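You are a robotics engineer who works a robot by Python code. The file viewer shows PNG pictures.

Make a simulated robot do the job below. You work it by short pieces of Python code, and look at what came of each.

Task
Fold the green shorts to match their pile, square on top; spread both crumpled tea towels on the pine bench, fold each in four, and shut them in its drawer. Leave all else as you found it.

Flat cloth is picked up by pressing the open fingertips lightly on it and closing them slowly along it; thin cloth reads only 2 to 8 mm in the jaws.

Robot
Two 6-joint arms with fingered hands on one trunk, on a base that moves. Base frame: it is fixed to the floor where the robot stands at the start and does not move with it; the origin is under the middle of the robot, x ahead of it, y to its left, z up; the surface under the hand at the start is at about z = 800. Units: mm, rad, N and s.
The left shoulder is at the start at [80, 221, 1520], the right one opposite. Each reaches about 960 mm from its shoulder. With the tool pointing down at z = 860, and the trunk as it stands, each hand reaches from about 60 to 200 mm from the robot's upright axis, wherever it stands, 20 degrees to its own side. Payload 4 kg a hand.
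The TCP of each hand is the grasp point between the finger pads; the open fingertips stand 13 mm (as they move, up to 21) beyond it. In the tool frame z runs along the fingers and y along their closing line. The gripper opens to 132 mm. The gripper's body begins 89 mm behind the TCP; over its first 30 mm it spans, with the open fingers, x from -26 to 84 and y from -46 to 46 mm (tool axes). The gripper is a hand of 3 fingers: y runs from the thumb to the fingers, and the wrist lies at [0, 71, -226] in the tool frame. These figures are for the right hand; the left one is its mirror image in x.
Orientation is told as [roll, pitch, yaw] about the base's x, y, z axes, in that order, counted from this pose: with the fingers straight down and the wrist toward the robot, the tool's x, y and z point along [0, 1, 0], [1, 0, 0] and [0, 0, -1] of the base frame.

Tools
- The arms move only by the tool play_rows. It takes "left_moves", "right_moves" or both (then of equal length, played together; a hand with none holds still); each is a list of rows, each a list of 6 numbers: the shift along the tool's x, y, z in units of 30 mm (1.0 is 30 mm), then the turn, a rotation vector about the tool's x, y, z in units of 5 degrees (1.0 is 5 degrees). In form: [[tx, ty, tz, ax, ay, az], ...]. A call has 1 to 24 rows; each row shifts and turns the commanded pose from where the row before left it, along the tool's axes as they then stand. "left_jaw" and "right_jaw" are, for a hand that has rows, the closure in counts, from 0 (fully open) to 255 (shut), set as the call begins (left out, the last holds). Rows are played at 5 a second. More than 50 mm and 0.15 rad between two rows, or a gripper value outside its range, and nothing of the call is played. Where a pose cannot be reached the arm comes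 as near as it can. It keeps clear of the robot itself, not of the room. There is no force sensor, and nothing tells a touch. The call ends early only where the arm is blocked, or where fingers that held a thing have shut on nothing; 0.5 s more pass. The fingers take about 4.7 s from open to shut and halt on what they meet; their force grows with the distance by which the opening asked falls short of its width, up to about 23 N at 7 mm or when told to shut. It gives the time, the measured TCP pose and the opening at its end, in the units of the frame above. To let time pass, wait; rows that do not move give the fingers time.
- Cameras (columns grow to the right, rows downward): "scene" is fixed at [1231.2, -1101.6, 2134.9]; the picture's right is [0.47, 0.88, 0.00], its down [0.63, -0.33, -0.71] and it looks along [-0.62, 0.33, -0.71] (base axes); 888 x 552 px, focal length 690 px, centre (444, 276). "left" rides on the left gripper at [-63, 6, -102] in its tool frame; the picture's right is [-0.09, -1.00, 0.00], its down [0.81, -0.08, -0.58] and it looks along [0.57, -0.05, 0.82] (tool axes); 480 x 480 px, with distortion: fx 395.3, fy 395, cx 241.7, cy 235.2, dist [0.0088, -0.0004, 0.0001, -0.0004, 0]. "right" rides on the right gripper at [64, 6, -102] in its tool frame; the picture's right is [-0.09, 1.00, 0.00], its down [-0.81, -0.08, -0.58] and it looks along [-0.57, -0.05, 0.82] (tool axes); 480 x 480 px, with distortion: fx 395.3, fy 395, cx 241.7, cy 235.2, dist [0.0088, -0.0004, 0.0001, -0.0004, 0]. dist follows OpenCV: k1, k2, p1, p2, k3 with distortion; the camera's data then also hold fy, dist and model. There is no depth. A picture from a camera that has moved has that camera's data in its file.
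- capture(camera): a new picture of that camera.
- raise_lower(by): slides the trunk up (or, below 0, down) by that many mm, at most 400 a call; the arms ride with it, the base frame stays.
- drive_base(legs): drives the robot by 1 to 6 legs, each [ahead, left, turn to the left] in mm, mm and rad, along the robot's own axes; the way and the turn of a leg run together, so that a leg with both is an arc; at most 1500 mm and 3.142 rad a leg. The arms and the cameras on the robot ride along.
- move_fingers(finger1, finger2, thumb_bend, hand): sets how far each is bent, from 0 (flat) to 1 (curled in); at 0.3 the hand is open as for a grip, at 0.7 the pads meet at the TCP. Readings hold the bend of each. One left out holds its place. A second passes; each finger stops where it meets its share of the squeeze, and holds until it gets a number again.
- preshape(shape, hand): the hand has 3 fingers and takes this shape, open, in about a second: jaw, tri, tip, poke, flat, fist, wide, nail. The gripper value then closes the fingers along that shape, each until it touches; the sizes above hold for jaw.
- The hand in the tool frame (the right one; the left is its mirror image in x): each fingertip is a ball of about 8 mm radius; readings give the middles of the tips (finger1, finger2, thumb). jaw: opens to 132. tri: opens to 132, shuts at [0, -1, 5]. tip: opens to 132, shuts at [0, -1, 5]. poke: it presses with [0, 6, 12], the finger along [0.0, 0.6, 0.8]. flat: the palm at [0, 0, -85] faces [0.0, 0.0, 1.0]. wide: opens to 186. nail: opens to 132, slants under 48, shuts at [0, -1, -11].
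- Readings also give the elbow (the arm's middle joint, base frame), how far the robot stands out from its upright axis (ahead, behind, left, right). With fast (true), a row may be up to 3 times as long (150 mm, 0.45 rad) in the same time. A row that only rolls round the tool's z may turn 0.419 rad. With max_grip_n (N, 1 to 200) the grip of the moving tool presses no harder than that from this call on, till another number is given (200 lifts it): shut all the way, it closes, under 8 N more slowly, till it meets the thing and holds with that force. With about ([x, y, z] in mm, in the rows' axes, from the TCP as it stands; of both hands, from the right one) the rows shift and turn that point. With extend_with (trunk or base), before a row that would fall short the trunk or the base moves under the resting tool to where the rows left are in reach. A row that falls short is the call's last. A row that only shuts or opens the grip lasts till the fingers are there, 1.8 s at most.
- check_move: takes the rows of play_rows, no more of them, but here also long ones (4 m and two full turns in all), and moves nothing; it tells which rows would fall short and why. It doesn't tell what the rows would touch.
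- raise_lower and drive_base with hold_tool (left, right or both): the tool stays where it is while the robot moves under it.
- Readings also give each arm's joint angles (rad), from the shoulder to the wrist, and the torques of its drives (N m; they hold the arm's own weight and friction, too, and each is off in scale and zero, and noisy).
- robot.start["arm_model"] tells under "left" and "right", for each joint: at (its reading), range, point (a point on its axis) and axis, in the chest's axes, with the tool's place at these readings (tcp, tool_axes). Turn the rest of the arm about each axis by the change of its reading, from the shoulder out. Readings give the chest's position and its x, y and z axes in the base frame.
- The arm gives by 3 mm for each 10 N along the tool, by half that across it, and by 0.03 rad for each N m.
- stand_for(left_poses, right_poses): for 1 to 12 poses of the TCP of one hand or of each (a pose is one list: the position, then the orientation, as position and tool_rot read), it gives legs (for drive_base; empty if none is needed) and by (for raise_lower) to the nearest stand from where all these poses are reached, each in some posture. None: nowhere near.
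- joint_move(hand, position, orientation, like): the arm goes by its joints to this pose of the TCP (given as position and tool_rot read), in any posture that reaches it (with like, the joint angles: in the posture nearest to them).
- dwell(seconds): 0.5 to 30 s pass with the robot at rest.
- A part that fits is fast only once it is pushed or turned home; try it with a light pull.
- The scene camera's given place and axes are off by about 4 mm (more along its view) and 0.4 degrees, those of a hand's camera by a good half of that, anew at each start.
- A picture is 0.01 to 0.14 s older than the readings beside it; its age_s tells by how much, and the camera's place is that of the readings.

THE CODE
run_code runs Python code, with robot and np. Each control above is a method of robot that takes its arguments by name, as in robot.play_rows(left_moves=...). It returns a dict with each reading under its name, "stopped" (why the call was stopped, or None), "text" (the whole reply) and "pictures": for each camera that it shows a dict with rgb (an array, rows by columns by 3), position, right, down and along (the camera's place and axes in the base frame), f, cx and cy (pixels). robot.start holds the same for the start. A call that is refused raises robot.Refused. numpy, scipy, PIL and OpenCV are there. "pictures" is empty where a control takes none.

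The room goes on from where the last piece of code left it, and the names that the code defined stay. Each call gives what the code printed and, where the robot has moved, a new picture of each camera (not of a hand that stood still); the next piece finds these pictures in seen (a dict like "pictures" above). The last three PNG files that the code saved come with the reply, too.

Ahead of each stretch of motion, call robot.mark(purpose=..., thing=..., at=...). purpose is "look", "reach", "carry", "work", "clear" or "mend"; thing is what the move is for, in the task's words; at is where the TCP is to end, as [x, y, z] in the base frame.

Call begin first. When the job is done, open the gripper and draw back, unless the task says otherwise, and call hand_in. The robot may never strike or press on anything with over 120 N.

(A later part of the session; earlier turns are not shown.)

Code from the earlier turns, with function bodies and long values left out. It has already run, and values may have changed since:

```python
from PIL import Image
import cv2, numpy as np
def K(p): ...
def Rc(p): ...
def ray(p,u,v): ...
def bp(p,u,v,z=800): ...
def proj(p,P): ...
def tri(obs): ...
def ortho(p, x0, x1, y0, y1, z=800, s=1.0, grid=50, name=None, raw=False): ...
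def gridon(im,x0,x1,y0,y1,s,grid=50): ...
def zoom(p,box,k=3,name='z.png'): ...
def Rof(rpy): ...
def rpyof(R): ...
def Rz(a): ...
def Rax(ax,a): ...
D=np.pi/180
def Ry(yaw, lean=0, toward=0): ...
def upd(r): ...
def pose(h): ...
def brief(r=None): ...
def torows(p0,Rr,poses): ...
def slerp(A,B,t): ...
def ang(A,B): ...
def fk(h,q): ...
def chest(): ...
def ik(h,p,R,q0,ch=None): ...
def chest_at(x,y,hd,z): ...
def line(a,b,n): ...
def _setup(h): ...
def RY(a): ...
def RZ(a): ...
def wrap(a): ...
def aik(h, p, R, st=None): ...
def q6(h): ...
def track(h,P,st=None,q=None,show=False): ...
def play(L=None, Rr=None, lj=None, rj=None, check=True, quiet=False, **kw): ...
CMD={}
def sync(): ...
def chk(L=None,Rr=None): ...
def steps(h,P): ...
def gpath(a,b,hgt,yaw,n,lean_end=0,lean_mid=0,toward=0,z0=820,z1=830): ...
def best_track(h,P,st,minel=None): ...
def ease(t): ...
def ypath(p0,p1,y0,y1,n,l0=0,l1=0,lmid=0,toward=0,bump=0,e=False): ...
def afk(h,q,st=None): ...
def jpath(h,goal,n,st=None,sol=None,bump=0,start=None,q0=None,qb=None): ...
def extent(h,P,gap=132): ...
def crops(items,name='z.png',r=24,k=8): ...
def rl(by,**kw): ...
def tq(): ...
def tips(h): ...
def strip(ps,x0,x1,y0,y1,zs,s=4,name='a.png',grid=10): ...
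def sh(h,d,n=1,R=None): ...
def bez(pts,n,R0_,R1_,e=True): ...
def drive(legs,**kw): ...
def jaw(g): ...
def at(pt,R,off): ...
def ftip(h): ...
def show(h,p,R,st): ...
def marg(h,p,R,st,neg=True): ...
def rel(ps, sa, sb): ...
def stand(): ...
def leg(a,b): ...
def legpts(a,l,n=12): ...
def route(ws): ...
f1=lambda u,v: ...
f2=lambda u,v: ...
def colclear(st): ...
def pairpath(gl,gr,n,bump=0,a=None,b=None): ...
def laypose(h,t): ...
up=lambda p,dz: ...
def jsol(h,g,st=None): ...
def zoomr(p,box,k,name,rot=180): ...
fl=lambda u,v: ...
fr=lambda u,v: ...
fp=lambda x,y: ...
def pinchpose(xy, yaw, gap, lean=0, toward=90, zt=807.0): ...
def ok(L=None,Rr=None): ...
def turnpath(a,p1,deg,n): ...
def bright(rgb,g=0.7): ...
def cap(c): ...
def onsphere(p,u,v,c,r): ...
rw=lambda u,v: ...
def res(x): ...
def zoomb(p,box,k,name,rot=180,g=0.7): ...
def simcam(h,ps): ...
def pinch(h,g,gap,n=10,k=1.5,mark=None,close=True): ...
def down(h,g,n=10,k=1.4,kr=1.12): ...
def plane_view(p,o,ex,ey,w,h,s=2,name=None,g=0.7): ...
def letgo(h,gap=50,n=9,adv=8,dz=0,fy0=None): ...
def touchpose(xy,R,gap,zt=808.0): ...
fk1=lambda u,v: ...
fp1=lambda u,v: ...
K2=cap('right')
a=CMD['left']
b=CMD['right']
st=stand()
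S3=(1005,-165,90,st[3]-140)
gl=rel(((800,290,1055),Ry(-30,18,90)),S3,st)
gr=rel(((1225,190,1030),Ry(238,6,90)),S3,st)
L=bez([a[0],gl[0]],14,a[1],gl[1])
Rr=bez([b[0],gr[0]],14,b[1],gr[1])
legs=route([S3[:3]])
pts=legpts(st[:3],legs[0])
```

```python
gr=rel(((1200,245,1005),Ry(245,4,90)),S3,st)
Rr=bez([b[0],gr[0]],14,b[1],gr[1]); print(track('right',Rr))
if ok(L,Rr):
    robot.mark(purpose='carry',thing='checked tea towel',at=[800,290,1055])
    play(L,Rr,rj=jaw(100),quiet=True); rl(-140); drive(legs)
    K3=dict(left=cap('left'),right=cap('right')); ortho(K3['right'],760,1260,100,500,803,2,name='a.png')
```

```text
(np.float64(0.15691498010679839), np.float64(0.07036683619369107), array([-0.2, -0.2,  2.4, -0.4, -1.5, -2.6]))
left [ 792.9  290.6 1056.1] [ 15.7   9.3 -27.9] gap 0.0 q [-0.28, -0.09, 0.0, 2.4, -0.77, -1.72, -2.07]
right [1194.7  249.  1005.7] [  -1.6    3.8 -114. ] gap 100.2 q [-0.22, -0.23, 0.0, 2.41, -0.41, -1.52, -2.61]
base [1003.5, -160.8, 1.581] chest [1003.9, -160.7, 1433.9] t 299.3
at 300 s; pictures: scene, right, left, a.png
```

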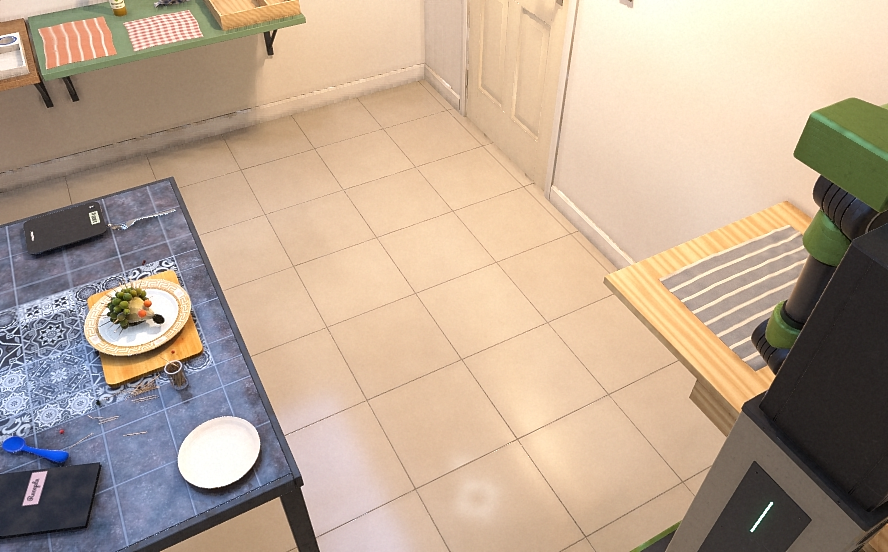

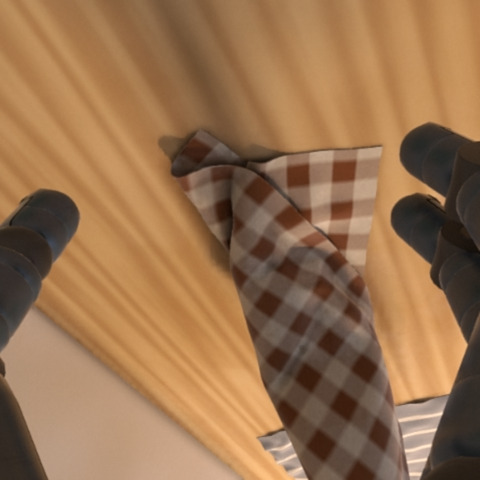

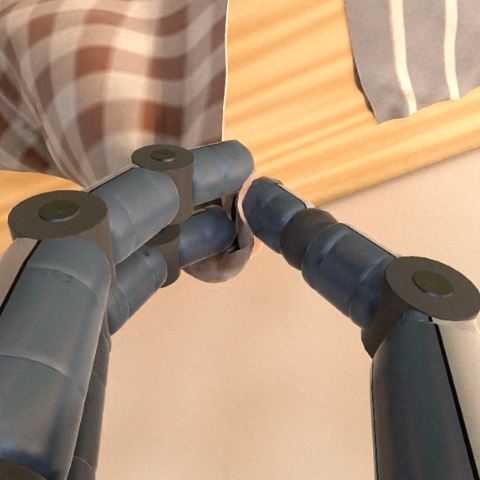

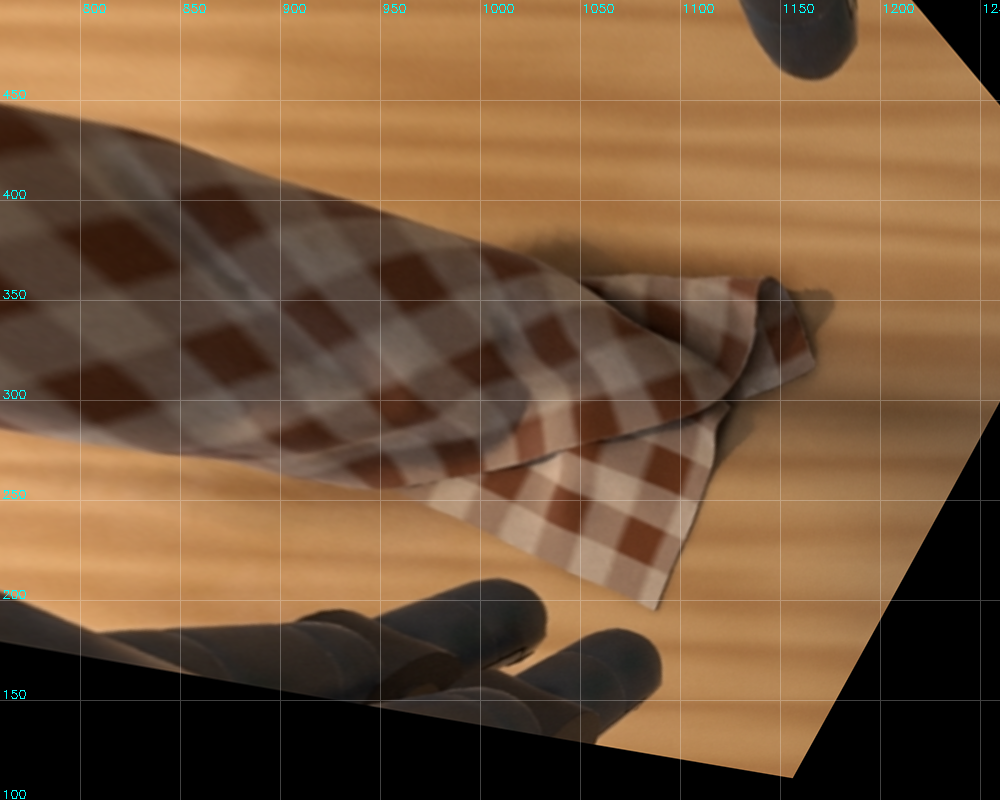

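```python
p=K3['right']; c=bp(p,382,146,801); e1=bp(p,367,258,801)-c; e2=bp(p,300,153,802)-c
e1/=np.linalg.norm(e1); e2/=np.linalg.norm(e2); y1=np.degrees(np.arctan2(e1[1],e1[0])); print(c,y1,np.degrees(np.arctan2(e2[1],e2[0])))
yaw=y1+6; u=np.array([np.cos(yaw*D),np.sin(yaw*D),0]); th=c+e1*9+e2*27
g=pinchpose((th+u*28)[:2],yaw,40); print(g[0],show('right',*g,stand()))
sync(); robot.mark(purpose='reach',thing='checked tea towel',at=g[0].tolist())
pinch('right',g,40,16)
```

```text
[1086.3  194.8  801. ] 155.83017827371205 67.43498807999558
[1061.4  232.3  811.7] [([-0.6, 0.1, 1.6, -0.5, -2.1, -0.8], -0.13), ([-0.6, 0.1, 1.6, 2.7, 2.1, 2.3], -0.13)]
(np.float64(-0.12778045182366693), np.float64(0.14210930992511495), array([-0.6,  0.1,  1.6, -0.5, -2.1, -0.8])) (np.float64(25.032640575343482), np.float64(0.10299701357605999))
right hand would fall short: row 10, 11, 12, 13, 14 (row 10: joint 5 at its end (1 is at the shoulder); short by 9.0 mm and 0.052 rad; the last pose is in reach with the trunk moved by 50.0 mm; with extend_with the robot looks for
at 300 s; pictures: scene
```

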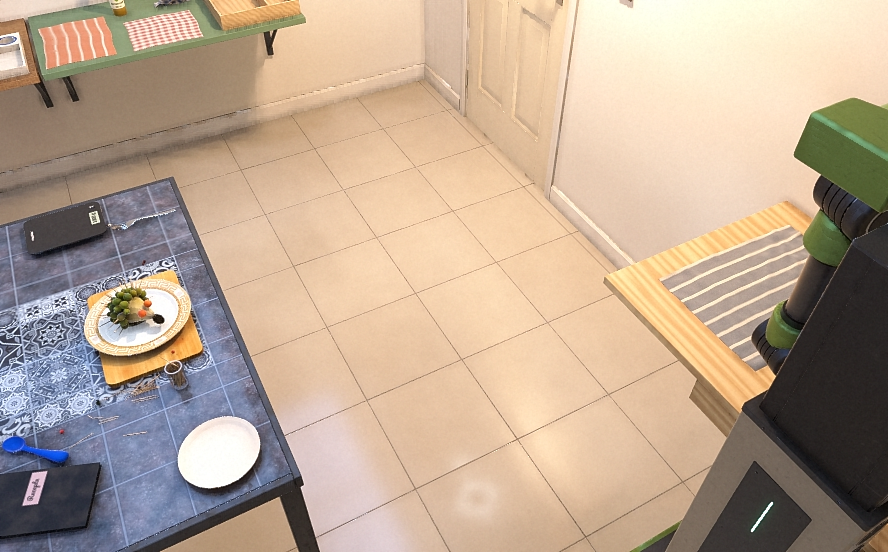

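```python
rl(100,hold_tool='both'); sync(); brief()
pinch('right',g,40,16)
```

```text
left [ 792.8  290.3 1055. ] [ 15.6   9.2 -27.9] gap 0.0 q [-0.28, -0.23, 0.0, 2.2, -0.77, -1.48, -1.84]
right [1194.8  248.7 1005. ] [  -1.6    3.8 -114. ] gap 100.2 q [-0.22, -0.33, 0.0, 2.18, -0.44, -1.22, -2.47]
base [1003.5, -160.8, 1.581] chest [1003.3, -161.1, 1533.1] t 302.0
(np.float64(0.15164560530564408), np.float64(0.14328028633729573), array([-0.6,  0.1,  1.2, -0.4, -1.9, -0.7])) (np.float64(24.9818554587695), np.float64(0.10299701357605999))
touch err [-0.7  1.   3.4]
left [ 791.6  290.5 1056.3] [ 15.7   9.2 -27.9] gap 0.0 q [-0.28, -0.23, 0.0, 2.21, -0.77, -1.48, -1.84]
right [1059.6  233.7  814.6] [ -0.3  -1.  161.8] gap 0.0 q [-0.59, 0.12, 0.0, 1.2, -0.42, -1.86, -0.66]
base [1003.5, -160.8, 1.581] chest [1002.1, -160.9, 1533.1] t 309.0
right err [-1.8  1.4  3.4] ang 0.007
[[12.2, 2.2, 3.2], [-11.9, 3.3, 5.3], [-0.2, -9.5, 3.1]]
at 309 s; pictures: scene, right
```

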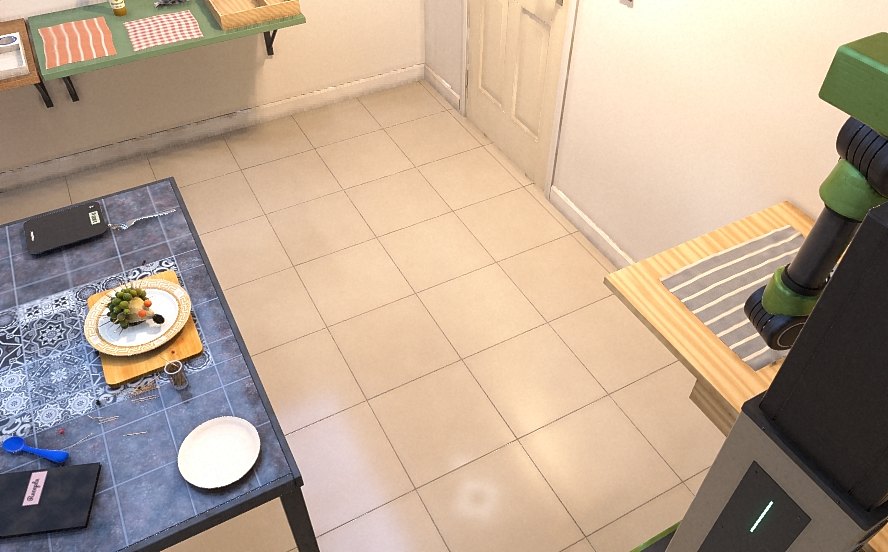

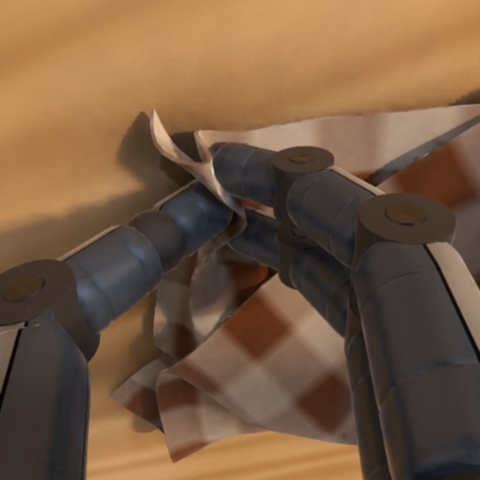

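```python
a=CMD['left'];b=CMD['right']
gl=(np.array([810,440,1230.]),Ry(-12,26,90)); gr=(np.array([1190,440,1230.]),Ry(192,26,90))
n=22
L=bez([a[0],a[0]+[0,60,80],gl[0]],n,a[1],gl[1]); Rr=bez([b[0],b[0]+[50,40,200],gr[0]],n,b[1],gr[1])
Rr=[(p,slerp(b[1],gr[1],min(1,(i+1)/13))) for i,(p,R) in enumerate(Rr)]
print([round(np.linalg.norm(x[0]-y[0])) for x,y in zip(L,Rr)],track('left',L),track('right',Rr))
if ok(L,Rr):
    robot.mark(purpose='carry',thing='checked tea towel',at=gr[0].tolist()); play(L,Rr)
```

```text
[365, 362, 360, 357, 354, 352, 350, 349, 348, 348, 348, 350, 352, 354, 357, 361, 364, 368, 371, 374, 377, 380] (np.float64(0.16120324984502266), np.float64(0.03577090633133939), array([-0.2,  0.4,  2. , -0.8, -1.8, -1.9])) (np.float64(0.11382519702300198), np.float64(0.08111255697176212), array([-0.2,  0.4,  2.1, -0.8, -1.9, -1.9]))
left [ 809.2  440.  1231.1] [ 25.6   5.4 -10.8] gap 0.0 q [-0.25, 0.36, 0.0, 2.07, -0.85, -1.85, -1.87]
right [1189.1  440.  1231.1] [ -25.7    5.2 -169.1] gap 0.0 q [-0.24, 0.35, 0.0, 2.08, -0.85, -1.86, -1.87]
base [1003.5, -160.8, 1.581] chest [1003.2, -158.3, 1533.1] t 314.5
left err [-0.8  0.   1.1] ang 0.003
right err [-0.9  0.   1.1] ang 0.004
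at 315 s; pictures: scene, right, left
```

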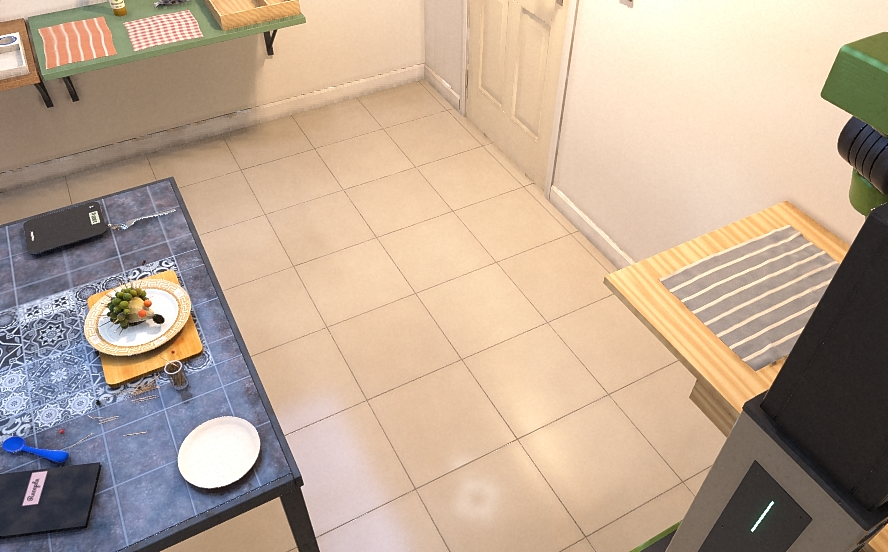

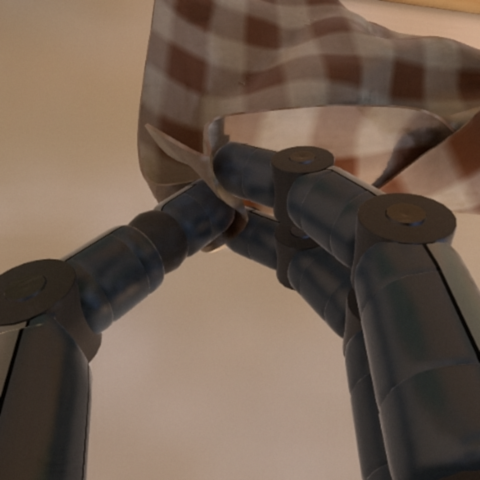

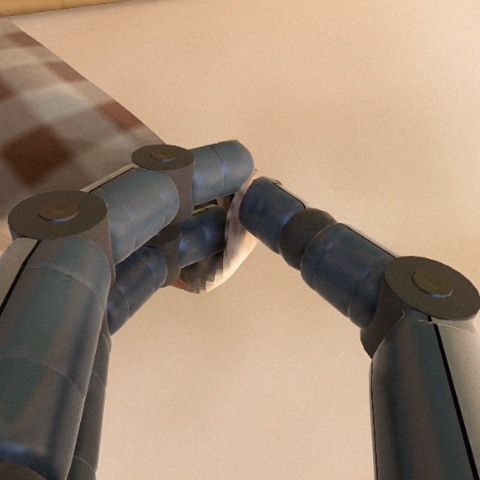

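```python
a=CMD['left'];b=CMD['right']
for z,l in[(1090,0),(1070,0),(1070,4),(1050,4)]:
    gl=(np.array([806,420,z*1.]),Ry(-14,l,90)); gr=(np.array([1194,420,z*1.]),Ry(194,l,90))
    L=bez([a[0],gl[0]],10,a[1],gl[1]); Rr=bez([b[0],gr[0]],10,b[1],gr[1]); print(z,l,track('left',L)[0],track('right',Rr)[0])
    if min(track('left',L)[0],track('right',Rr)[0])>0.03 and ok(L,Rr):
        robot.mark(purpose='look',thing='checked tea towel',at=gr[0].tolist()); play(L,Rr); break
K4=dict(left=cap('left'),right=cap('right'))
Image.fromarray(bright(np.hstack([K4['left']['rgb'][::-1,::-1],K4['right']['rgb'][::-1,::-1]]),0.75)).resize((1600,800),Image.LANCZOS).save('a.png')
```

```text
1090 0 0.12279769784608607 0.11203419474066867
left [ 805.1  419.3 1091.1] [  0.3   0.  -14. ] gap 0.0 q [-0.2, 0.36, 0.0, 1.68, -0.74, -1.89, -1.92]
right [1193.   420.  1091.3] [  -0.4    0.  -166. ] gap 0.0 q [-0.19, 0.36, 0.0, 1.69, -0.74, -1.9, -1.92]
base [1003.5, -160.8, 1.581] chest [1003.1, -158.4, 1533.1] t 318.4
left err [-0.9 -0.7  1.1] ang 0.005
right err [-1.   0.   1.3] ang 0.007
at 319 s; pictures: scene, right, left, a.png
```

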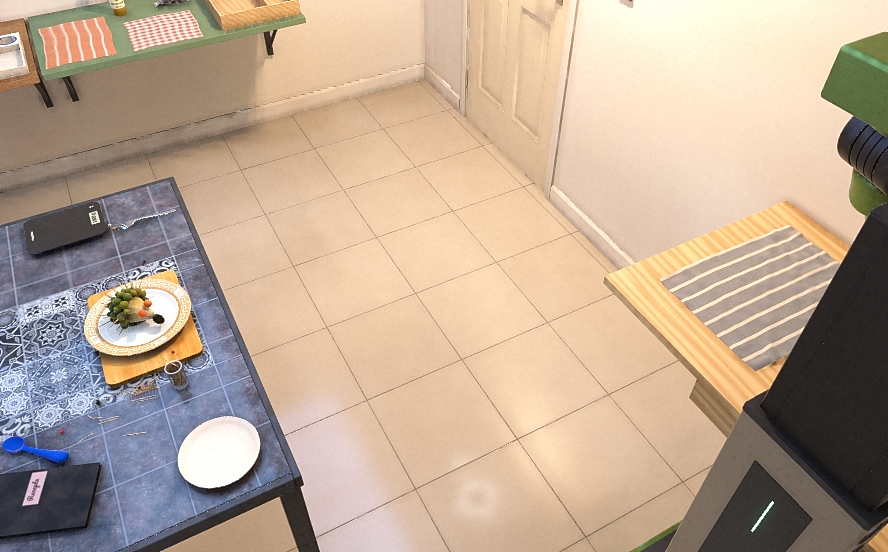

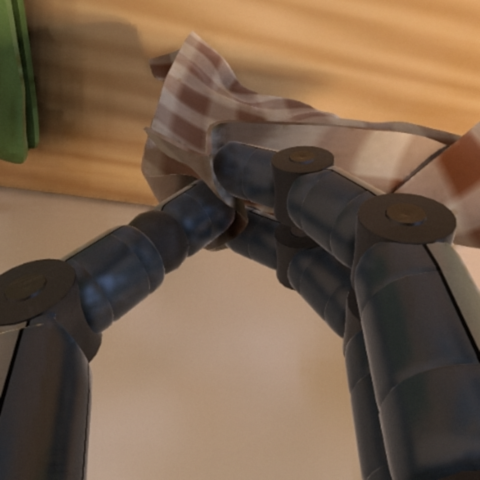

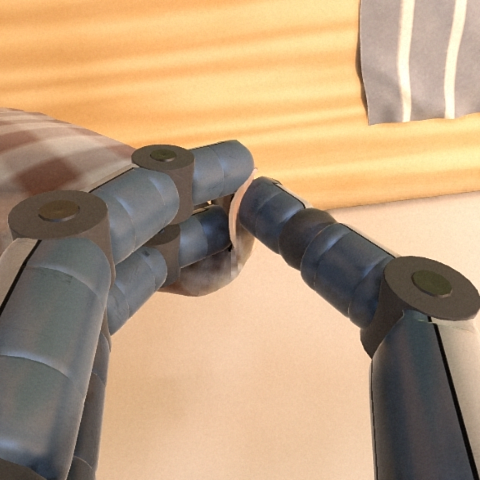

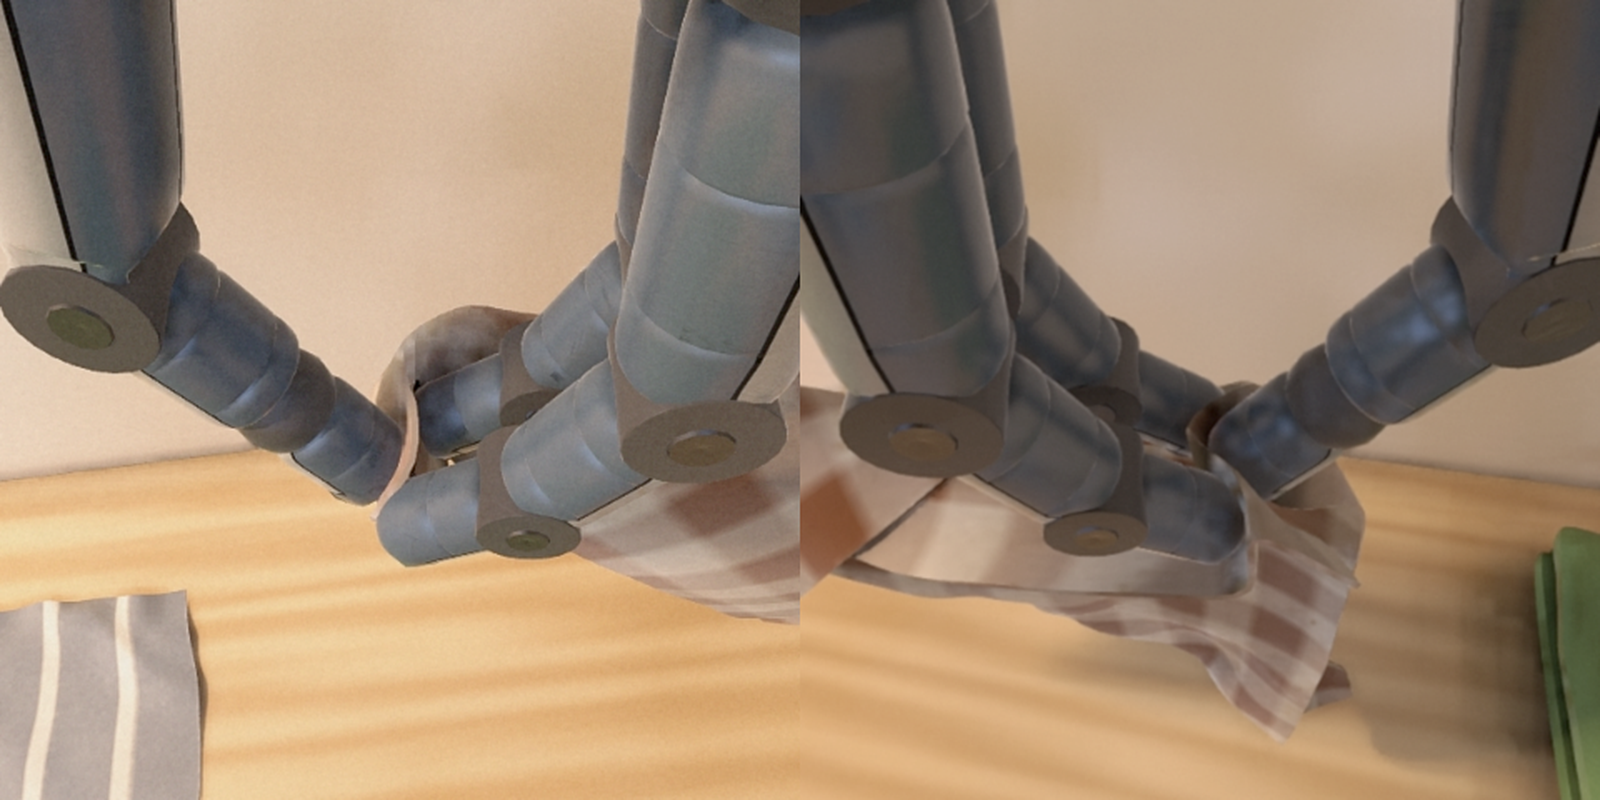

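```python
sync(); a=CMD['left'];b=CMD['right']
gl=(np.array([900,420,1030.]),Ry(-20,50,20)); gr=(np.array([1065,440,1370.]),Ry(195,45,95))
def arcpair(gl,gr,n,a,b):
    m0=(a[0]+b[0])/2;m1=(gl[0]+gr[0])/2; d0=b[0]-a[0];d1=gr[0]-gl[0]; l0,l1=np.linalg.norm(d0),np.linalg.norm(d1); L=[];Rr=[]
    for i in range(1,n+1):
        s=ease(i/n); d=d0/l0*(1-s)+d1/l1*s; d*=(l0+(l1-l0)*s)/np.linalg.norm(d); m=m0+(m1-m0)*s
        L.append((m-d/2,slerp(a[1],gl[1],i/n))); Rr.append((m+d/2,slerp(b[1],gr[1],min(1,i/n*1.3))))
    return L,Rr
L,Rr=arcpair(gl,gr,12,a,b)
for dy in(-45,20,-45,0,0): L.append((gl[0]+[0,dy,0],gl[1])); Rr.append((gr[0]+[0,dy,0],gr[1]))
print(track('left',L),track('right',Rr),np.linalg.norm(gl[0]-gr[0]))
if ok(L,Rr):
    robot.mark(purpose='work',thing='checked tea towel',at=gr[0].tolist()); play(L,Rr,fast=True)
```

```text
(np.float64(0.147578925707486), np.float64(0.2015825080298399), array([-0. ,  0.1,  1.7,  0.1, -1.3, -1.7])) (np.float64(0.07910321088035754), np.float64(0.18215889443996236), array([-0.5,  0.5,  2.2, -1.1, -1.9, -1.8])) 378.4507894033252
left [ 900.   421.2 1029.8] [ 37.6 -36.  -32.5] gap 0.0 q [-0.02, 0.1, 0.0, 1.74, 0.11, -1.33, -1.71]
right [1065.1  442.  1369.3] [ -44.4    7.3 -167.6] gap 0.0 q [-0.54, 0.53, 0.0, 2.16, -1.08, -1.87, -1.8]
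base [1003.5, -160.8, 1.581] chest [1002.3, -159.1, 1533.1] t 324.1
left err [ 0.   1.2 -0.2] ang 0.003
right err [ 0.1  2.  -0.7] ang 0.007
at 324 s; pictures: scene, right, left
```

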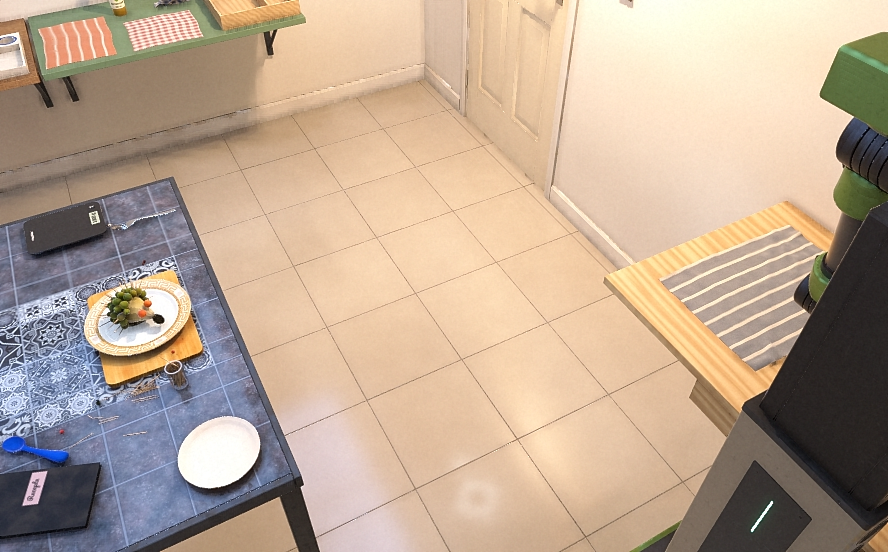

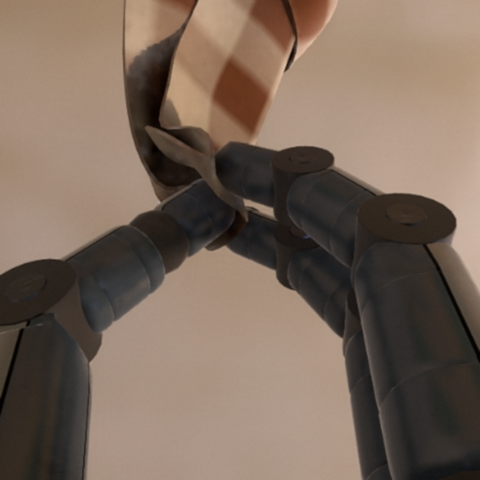

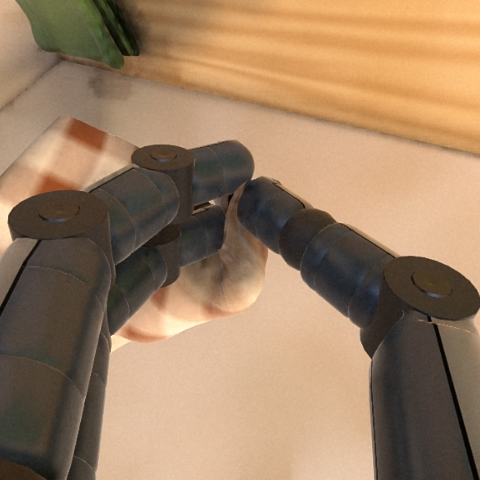

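```python
from PIL import Image
ps={c:cap(c) for c in ['scene','left','right']}
for c in ps:
    Image.fromarray(ps[c]['rgb']).save(f'/tmp/now_{c}.png')
brief()
```

```text
left [ 900.   421.2 1029.8] [ 37.6 -36.  -32.5] gap 0.0 q [-0.02, 0.1, 0.0, 1.74, 0.11, -1.33, -1.71]
right [1065.1  442.  1369.3] [ -44.4    7.3 -167.6] gap 0.0 q [-0.54, 0.53, 0.0, 2.16, -1.08, -1.87, -1.8]
base [1003.5, -160.8, 1.581] chest [1002.3, -159.1, 1533.1] t 324.1
at 326 s; pictures: now_scene.png, now_left.png, now_right.png
```

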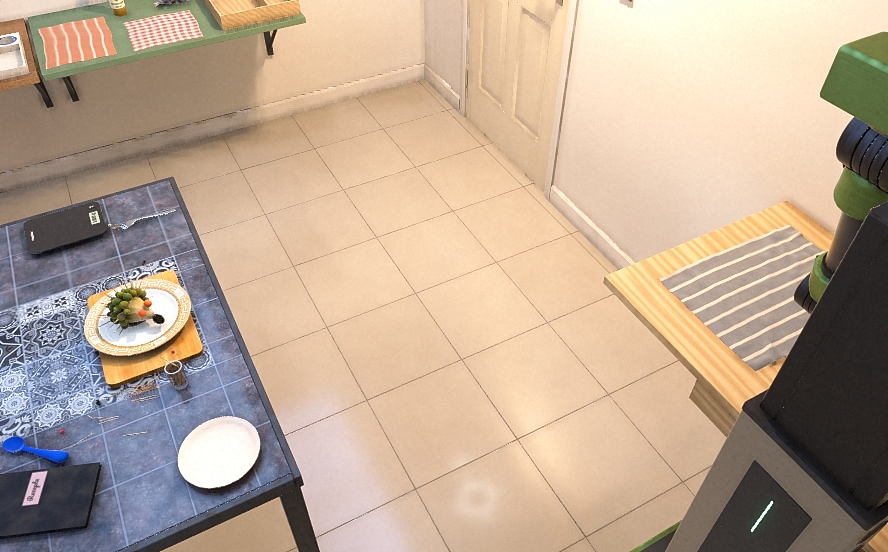

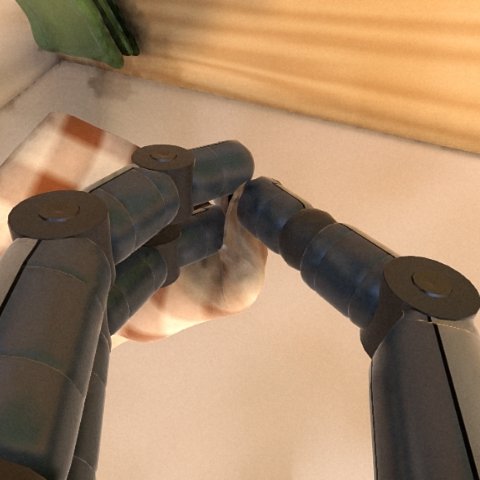

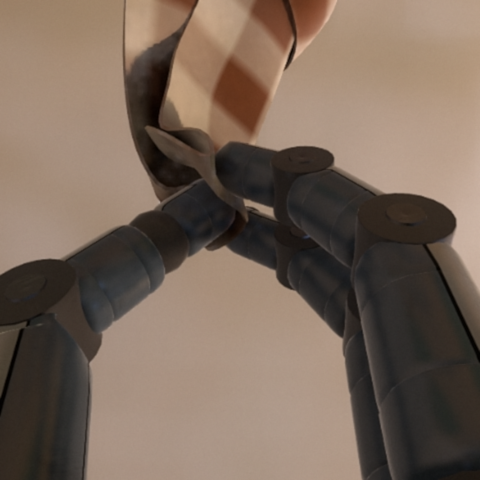

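```python
import io
st=stand(); print(st)
for p,R in [((720,200,1050),Ry(-55,45,35)),((740,230,1050),Ry(-55,45,35)),((760,230,1080),Ry(-50,45,40)),((700,250,1080),Ry(-60,45,30))]:
    print(p,show('left',np.array(p,float),R,st))
for p,R in [((1080,400,1420),Ry(195,50,95)),((1100,380,1430),Ry(195,55,95)),((1100,420,1430),Ry(195,55,95)),((1120,420,1430),Ry(190,55,95))]:
    print(p,show('right',np.array(p,float),R,st))
```

```text
(np.float64(1002.3345011685743), np.float64(-162.09980160500106), np.float64(90.65893830815374), 1533.1)
(720, 200, 1050) [([0.8, -0.5, 2.2, 0.8, -1.2, 3.1], -0.11), ([0.8, -0.5, 2.2, -2.3, 1.2, -0.0], 0.32)]
(740, 230, 1050) [([0.7, -0.5, 2.2, 0.7, -1.1, -3.0], -0.03), ([0.7, -0.5, 2.2, -2.4, 1.1, 0.1], 0.34)]
(760, 230, 1080) [([0.5, -0.5, 2.4, 0.6, -1.0, -2.8], 0.2), ([0.5, -0.5, 2.4, -2.6, 1.0, 0.3], 0.21)]
(700, 250, 1080) [([0.7, -0.3, 2.2, 0.8, -1.3, -3.1], -0.06), ([0.7, -0.3, 2.2, -2.4, 1.3, 0.1], 0.37)]
(1080, 400, 1420) [([-0.6, 0.6, 2.3, -1.2, -1.9, -1.9], 0.11), ([-0.6, 0.6, 2.3, 2.0, 1.9, 1.2], 0.11)]
(1100, 380, 1430) [([-0.6, 0.5, 2.5, -1.2, -1.9, -1.9], 0.11), ([-0.6, 0.5, 2.5, 2.0, 1.9, 1.2], 0.11)]
(1100, 420, 1430) [([-0.5, 0.5, 2.3, -1.1, -1.8, -1.9], 0.19), ([-0.5, 0.5, 2.3, 2.0, 1.8, 1.3], 0.19)]
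(1120, 420, 1430) [([-0.5, 0.5, 2.4, -1.1, -1.9, -1.8], 0.14), ([-0.5, 0.5, 2.4, 2.1, 1.9, 1.3], 0.14)]
at 326 s; pictures: none, as the robot has not moved
```

```python
gl=(np.array([750,240,1070.]),Ry(-50,48,38)); gr=(np.array([1100,420,1430.]),Ry(195,55,95))
L=[CMD['left']]*3+bez([CMD['left'][0],(840,390,1040),(770,320,1060),gl[0]],12,CMD['left'][1],gl[1])
Rr=[CMD['right']]*5+sh('right',gr[0]-CMD['right'][0],10,gr[1])
print(track('left',L),track('right',Rr),steps('left',L),steps('right',Rr))
if ok(L,Rr):
    robot.mark(purpose='mend',thing='checked tea towel',at=gl[0].tolist())
    r=play(L,Rr,lj=jaw(120))
    pl=cap('left'); zoomb(pl,(0,0,480,480),2,'/tmp/l.png')
```

```text
(np.float64(0.14018870035311437), np.float64(0.1231395275446534), array([ 0.6, -0.5,  2.3,  0.7, -1. , -2.9])) (np.float64(0.1332355885951877), np.float64(0.021707680691986475), array([-0.5,  0.5,  2.3, -1.1, -1.8, -1.9])) (np.float64(25.965257777658408), np.float64(0.05608930959753999)) (np.float64(9.198466653602924), np.float64(0.017453292519943358))
left hand would fall short: row 14, 15 (row 14: the arm would meet the robot's body; short by 6.0 mm and 0.017 rad; the last pose is in reach with the trunk moved by -100.0 mm; with extend_with the robot looks for a place from whi
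at 326 s; pictures: scene
```

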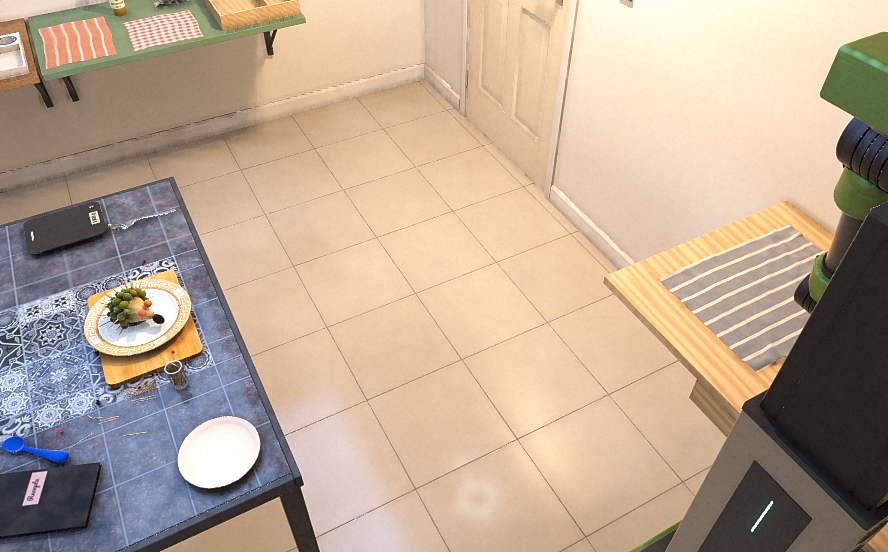

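```python
gl=(np.array([770,285,1060.]),Ry(-48,48,36))
L=[CMD['left']]*3+bez([CMD['left'][0],(840,395,1040),(785,340,1055),gl[0]],11,CMD['left'][1],gl[1])
Rr=[CMD['right']]*4+sh('right',gr[0]-CMD['right'][0],10,gr[1])
print(track('left',L),track('right',Rr),steps('left',L),steps('right',Rr))
if ok(L,Rr):
    robot.mark(purpose='mend',thing='checked tea towel',at=gl[0].tolist())
    r=play(L,Rr,lj=jaw(120))
    pl=cap('left'); zoomb(pl,(0,0,480,480),2,'/tmp/l.png')
```

```text
(np.float64(0.37364039709535435), np.float64(0.10013569763703867), array([ 0.4, -0.4,  2.2,  0.5, -1. , -2.6])) (np.float64(0.1332355885951877), np.float64(0.021707680691986475), array([-0.5,  0.5,  2.3, -1.1, -1.8, -1.9])) (np.float64(22.802104078752347), np.float64(0.05642862599049907)) (np.float64(9.198466653602924), np.float64(0.017453292519943358))
left [ 770.4  285.7 1060.2] [ 47.9  -4.7 -50. ] gap 120.4 q [0.43, -0.37, 0.0, 2.19, 0.5, -0.97, -2.63]
right [1099.3  420.9 1429.9] [ -54.1    8.3 -168.9] gap 0.0 q [-0.52, 0.54, 0.0, 2.34, -1.1, -1.82, -1.87]
base [1003.5, -160.8, 1.581] chest [1002.3, -160.0, 1533.1] t 330.6
left err [0.4 0.7 0.2] ang 0.004
right err [-0.7  0.9 -0.1] ang 0.010
at 331 s; pictures: scene, right, left, l.png
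```

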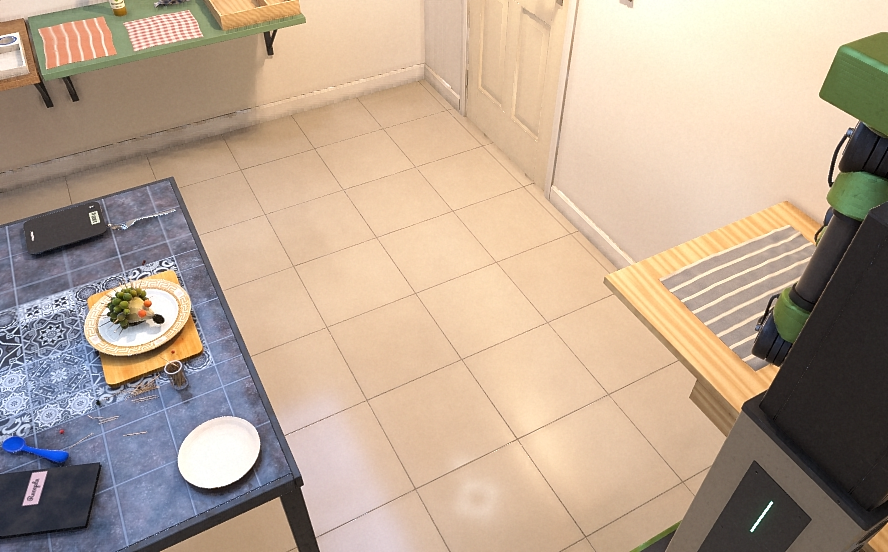

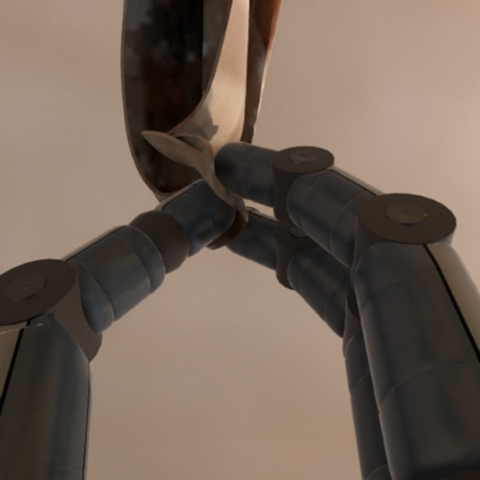

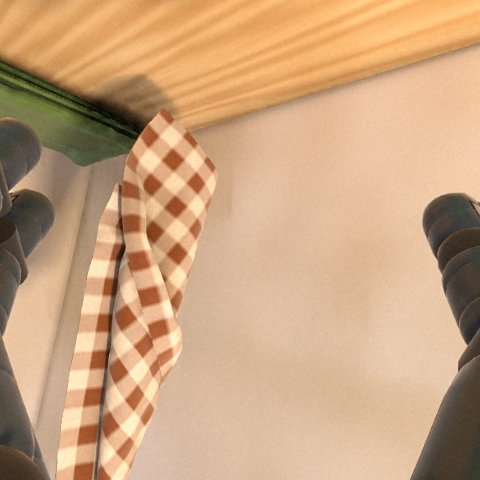

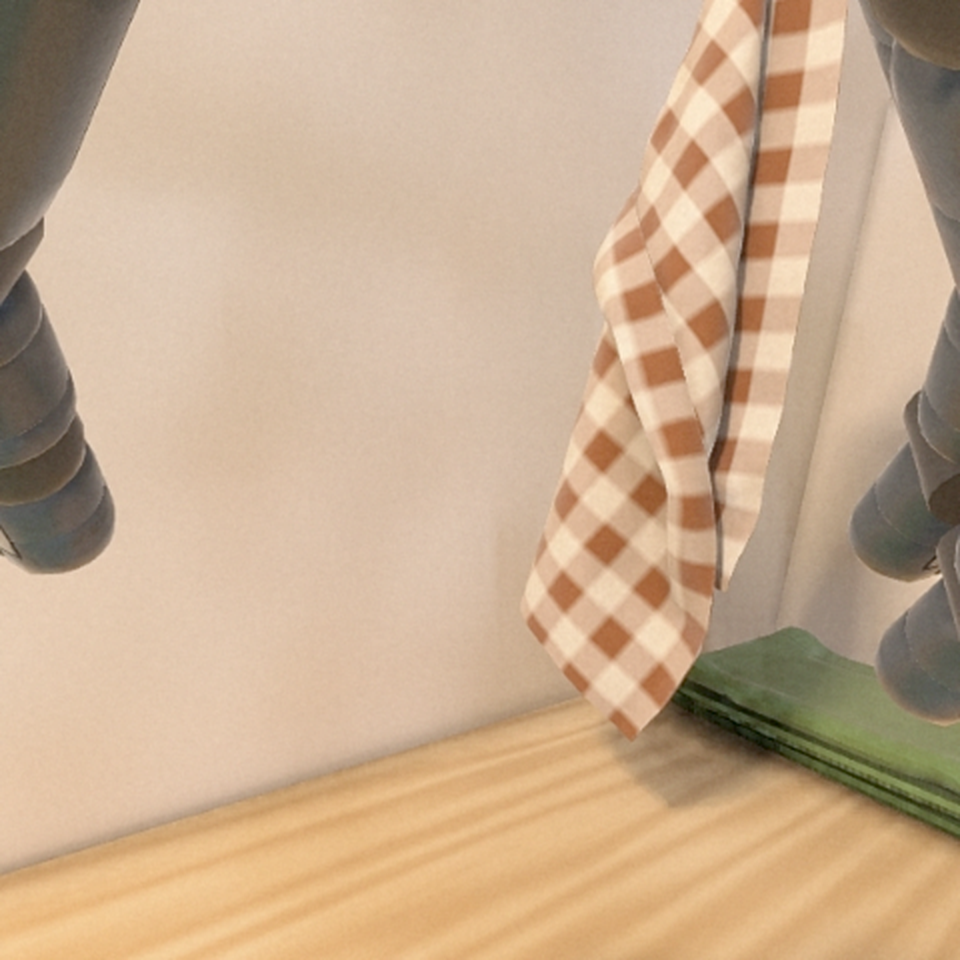

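```python
def bpv(p,u,v,c,n=None):
    r=ray(p,u,v); o=np.array(p['position'],float); c=np.array(c,float)
    if n is None: n=np.r_[c[:2]-o[:2],0]
    return o+r*((c-o)@n)/(r@n)
print(pl['position'])
for nm,(a,b) in dict(B1=(633,740),A1=(725,590),K1=(637,190),bulge=(596,265),lft=(522,610),re=(845,10),re2=(780,400)).items():
    print(nm,bpv(pl,479.5-a/2,479.5-b/2,(1100,430,1000)))
zoomb(pl,(40,90,240,480),4,'/tmp/l2.png',g=0.9)
```

```text
[ 682.5  206.2 1082.3]
B1 [1099.8  430.4  885.1]
A1 [1116.5  399.3  987.3]
K1 [1074.3  478.  1205.2]
bulge [1066.7  492.2 1161.4]
lft [1062.   501.   949.2]
re [1117.3  397.7 1304.2]
re2 [1120.7  391.4 1099.4]
at 331 s; pictures: l2.png
```

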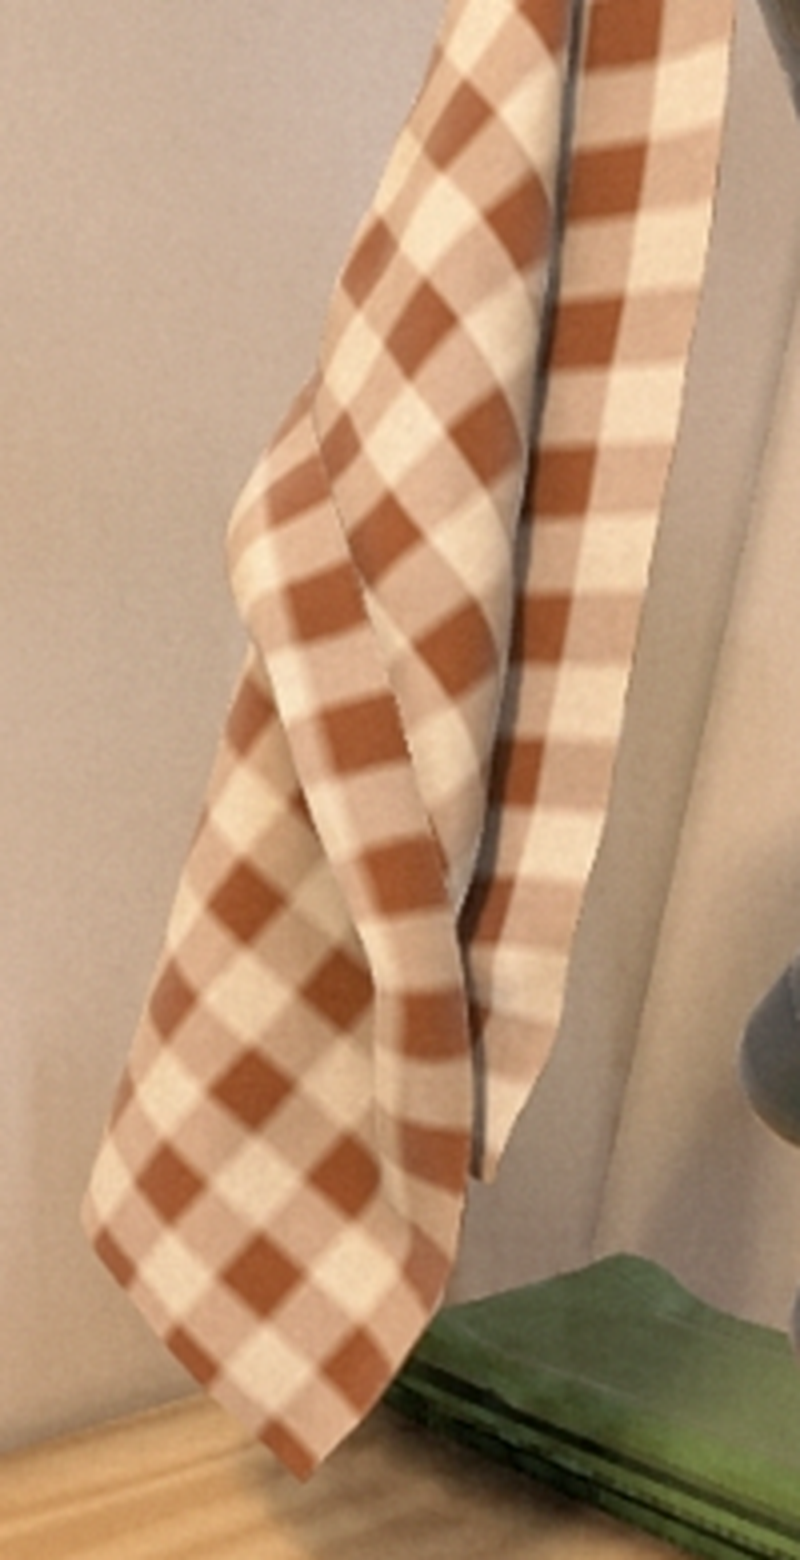

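```python
plA=pl
st=stand()
for p,R in [((1080,270,1040),Ry(5,55,95)),((1080,280,1030),Ry(10,50,100)),((1110,410,1005),Ry(15,50,105)),((1110,410,1005),Ry(30,50,120)),((1110,410,1005),Ry(0,50,90))]:
    print(p,show('left',np.array(p,float),R,st))
gl=(np.array([1090,285,1040.]),Ry(5,50,95))
L=bez([CMD['left'][0],(900,280,1055),(1030,265,1045),gl[0]],16,CMD['left'][1],gl[1])
print(track('left',L),steps('left',L),extent('left',L))
if ok(L):
    robot.mark(purpose='reach',thing='checked tea towel corner',at=gl[0].tolist())
    r=play(L,lj=jaw(80))
    pl=cap('left'); zoomb(pl,(0,0,480,480),2,'/tmp/l.png',g=0.85)
```

```text
(1080, 270, 1040) [([-1.2, 0.1, 1.6, -1.1, -2.0, -0.3], -0.02), ([-1.2, 0.1, 1.6, 2.0, 2.0, 2.8], -0.02)]
(1080, 280, 1030) [([-1.1, 0.2, 1.5, -1.0, -2.1, -0.3], -0.08), ([-1.1, 0.2, 1.5, 2.1, 2.1, 2.8], -0.08)]
(1110, 410, 1005) [([-0.9, 0.6, 0.9, -1.0, -1.9, -0.2], 0.14), ([-0.9, 0.6, 0.9, 2.2, 1.9, 3.0], 0.02)]
(1110, 410, 1005) [([-0.9, 0.9, 0.2, -0.8, -1.9, 0.3], 0.0), ([-0.9, 0.9, 0.2, 2.4, 1.9, -2.9], 0.0)]
(1110, 410, 1005) [([-0.9, 0.4, 1.2, -1.0, -1.7, -0.4], 0.32), ([-0.9, 0.4, 1.2, 2.1, 1.7, 2.7], 0.25)]
(np.float64(-0.021619924998199647), np.float64(0.29601091143755065), array([-1.1,  0.2,  1.6, -1.1, -2. , -0.4])) (np.float64(25.750906984358235), np.float64(0.060285441477754664)) (array([ 664.,   93., 1016.]), array([1178.,  350., 1216.]))
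left hand would fall short: row 2, 3, 4, 5, 6, 7, 8, 9, 10, 11, 12, 13, 14, 15, 16 (row 2: the arm would meet the robot's body; short by 15.0 mm and 0.052 rad; the last pose is in reach with the trunk moved by 50.0 mm; with extend
at 332 s; pictures: scene
```

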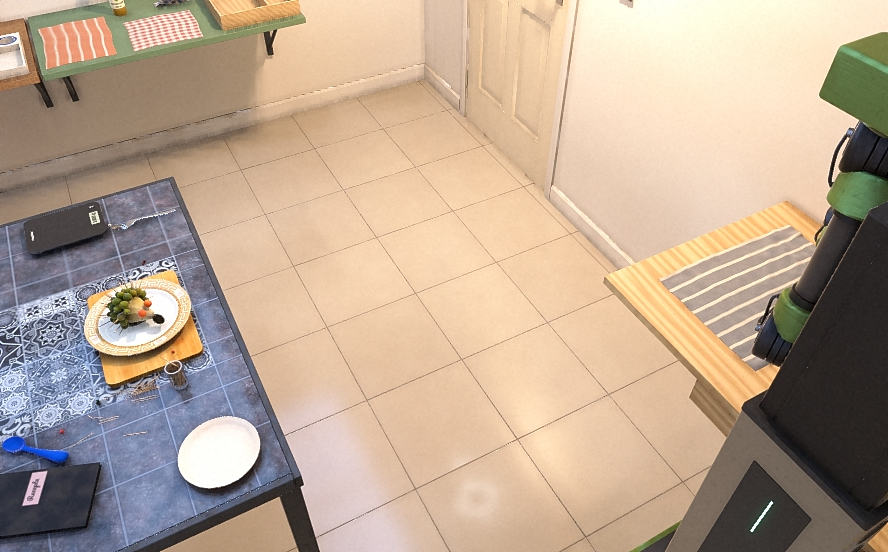

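```python
st=stand()
for p,R in [((1010,460,1430),Ry(175,55,75)),((1040,470,1430),Ry(175,55,75)),((1040,470,1430),Ry(180,55,85)),((1060,480,1420),Ry(170,55,80)),((1060,480,1420),Ry(160,55,90)),((1000,470,1420),Ry(180,50,100))]:
    print('R',p,show('right',np.array(p,float),R,st))
for p,R in [((900,330,1040),Ry(-25,50,62)),((950,330,1040),Ry(-20,50,70)),((980,330,1030),Ry(-15,50,75)),((1040,440,1000),Ry(-15,50,75)),((1040,440,1000),Ry(0,50,90))]:
    print('L',p,show('left',np.array(p,float),R,st))
```

```text
R (1010, 460, 1430) [([-0.7, 0.7, 1.8, -1.5, -2.0, -1.5], 0.06), ([-0.7, 0.7, 1.8, 1.6, 2.0, 1.6], 0.06)]
R (1040, 470, 1430) [([-0.7, 0.7, 1.9, -1.5, -1.9, -1.5], 0.09), ([-0.7, 0.7, 1.9, 1.7, 1.9, 1.6], 0.09)]
R (1040, 470, 1430) [([-0.6, 0.7, 2.0, -1.3, -1.9, -1.6], 0.12), ([-0.6, 0.7, 2.0, 1.8, 1.9, 1.6], 0.12)]
R (1060, 480, 1420) [([-0.6, 0.7, 1.9, -1.3, -2.0, -1.4], 0.05), ([-0.6, 0.7, 1.9, 1.8, 2.0, 1.7], 0.05)]
R (1060, 480, 1420) [([-0.5, 0.7, 2.0, -1.1, -2.1, -1.3], -0.1), ([-0.5, 0.7, 2.0, 2.0, 2.1, 1.9], -0.1)]
R (1000, 470, 1420) [([-0.6, 0.7, 2.0, -1.1, -2.0, -1.5], -0.02), ([-0.6, 0.7, 2.0, 2.1, 2.0, 1.7], -0.02)]
L (900, 330, 1040) [([-0.4, -0.3, 2.1, -0.8, -1.0, -1.1], 0.48), ([-0.4, -0.3, 2.1, 2.4, 1.0, 2.0], 0.48)]
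L (950, 330, 1040) [([-0.7, -0.2, 2.0, -1.0, -1.3, -0.9], 0.57), ([-0.7, -0.2, 2.0, 2.2, 1.3, 2.3], 0.57)]
L (980, 330, 1030) [([-0.8, -0.2, 1.9, -1.0, -1.5, -0.8], 0.55), ([-0.8, -0.2, 1.9, 2.1, 1.5, 2.4], 0.55)]
L (1040, 440, 1000) [([-0.7, 0.2, 1.4, -1.0, -1.3, -0.7], 0.68), ([-0.7, 0.2, 1.4, 2.1, 1.3, 2.5], 0.55)]
L (1040, 440, 1000) [([-0.8, 0.3, 1.3, -1.1, -1.6, -0.5], 0.43), ([-0.8, 0.3, 1.3, 2.1, 1.6, 2.7], 0.35)]
at 332 s; pictures: none, as the robot has not moved
```

```python
gl=(np.array([985,325,1035.]),Ry(-15,50,75)); gr=(np.array([1040,470,1430.]),Ry(175,55,75))
rA=pose('right')
L=bez([CMD['left'][0],(790,350,1055),(900,350,1045),gl[0]],14,CMD['left'][1],gl[1])
Rr=sh('right',gr[0]-CMD['right'][0],12,gr[1])+[gr]*2
print(track('left',L),steps('left',L),extent('left',L),track('right',Rr),extent('right',Rr,0))
if ok(L,Rr):
    robot.mark(purpose='reach',thing='checked tea towel corner',at=gl[0].tolist())
    r=play(L,Rr,lj=jaw(80))
    pl=cap('left'); zoomb(pl,(0,0,480,480),2,'/tmp/l.png',g=0.85)
```

```text
(np.float64(0.38032687688257427), np.float64(0.2105573935117484), array([-0.8, -0.2,  1.9, -1. , -1.5, -0.8])) (np.float64(21.88846886580144), np.float64(0.044128984456965836)) (array([ 655.,  137., 1011.]), array([1070.,  392., 1215.])) (np.float64(0.08541498493034339), np.float64(0.04546253088265839), array([-0.7,  0.7,  1.9, -1.5, -1.9, -1.5])) (array([ 923.,  227., 1404.]), array([1182.,  495., 1550.]))
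left [ 985.4  325.4 1035.3] [ 50.1  -0.1 -14.9] gap 81.3 q [-0.81, -0.17, 0.0, 1.92, -1.03, -1.48, -0.75]
right [1039.5  470.6 1430.1] [-54.1   8.2 171.1] gap 0.0 q [-0.65, 0.72, 0.0, 1.88, -1.46, -1.93, -1.54]
base [1003.5, -160.8, 1.581] chest [1002.5, -159.4, 1533.1] t 335.3
left err [0.4 0.4 0.3] ang 0.003
right err [-0.5  0.6  0.1] ang 0.010
at 335 s; pictures: scene, right, left, l.png
```

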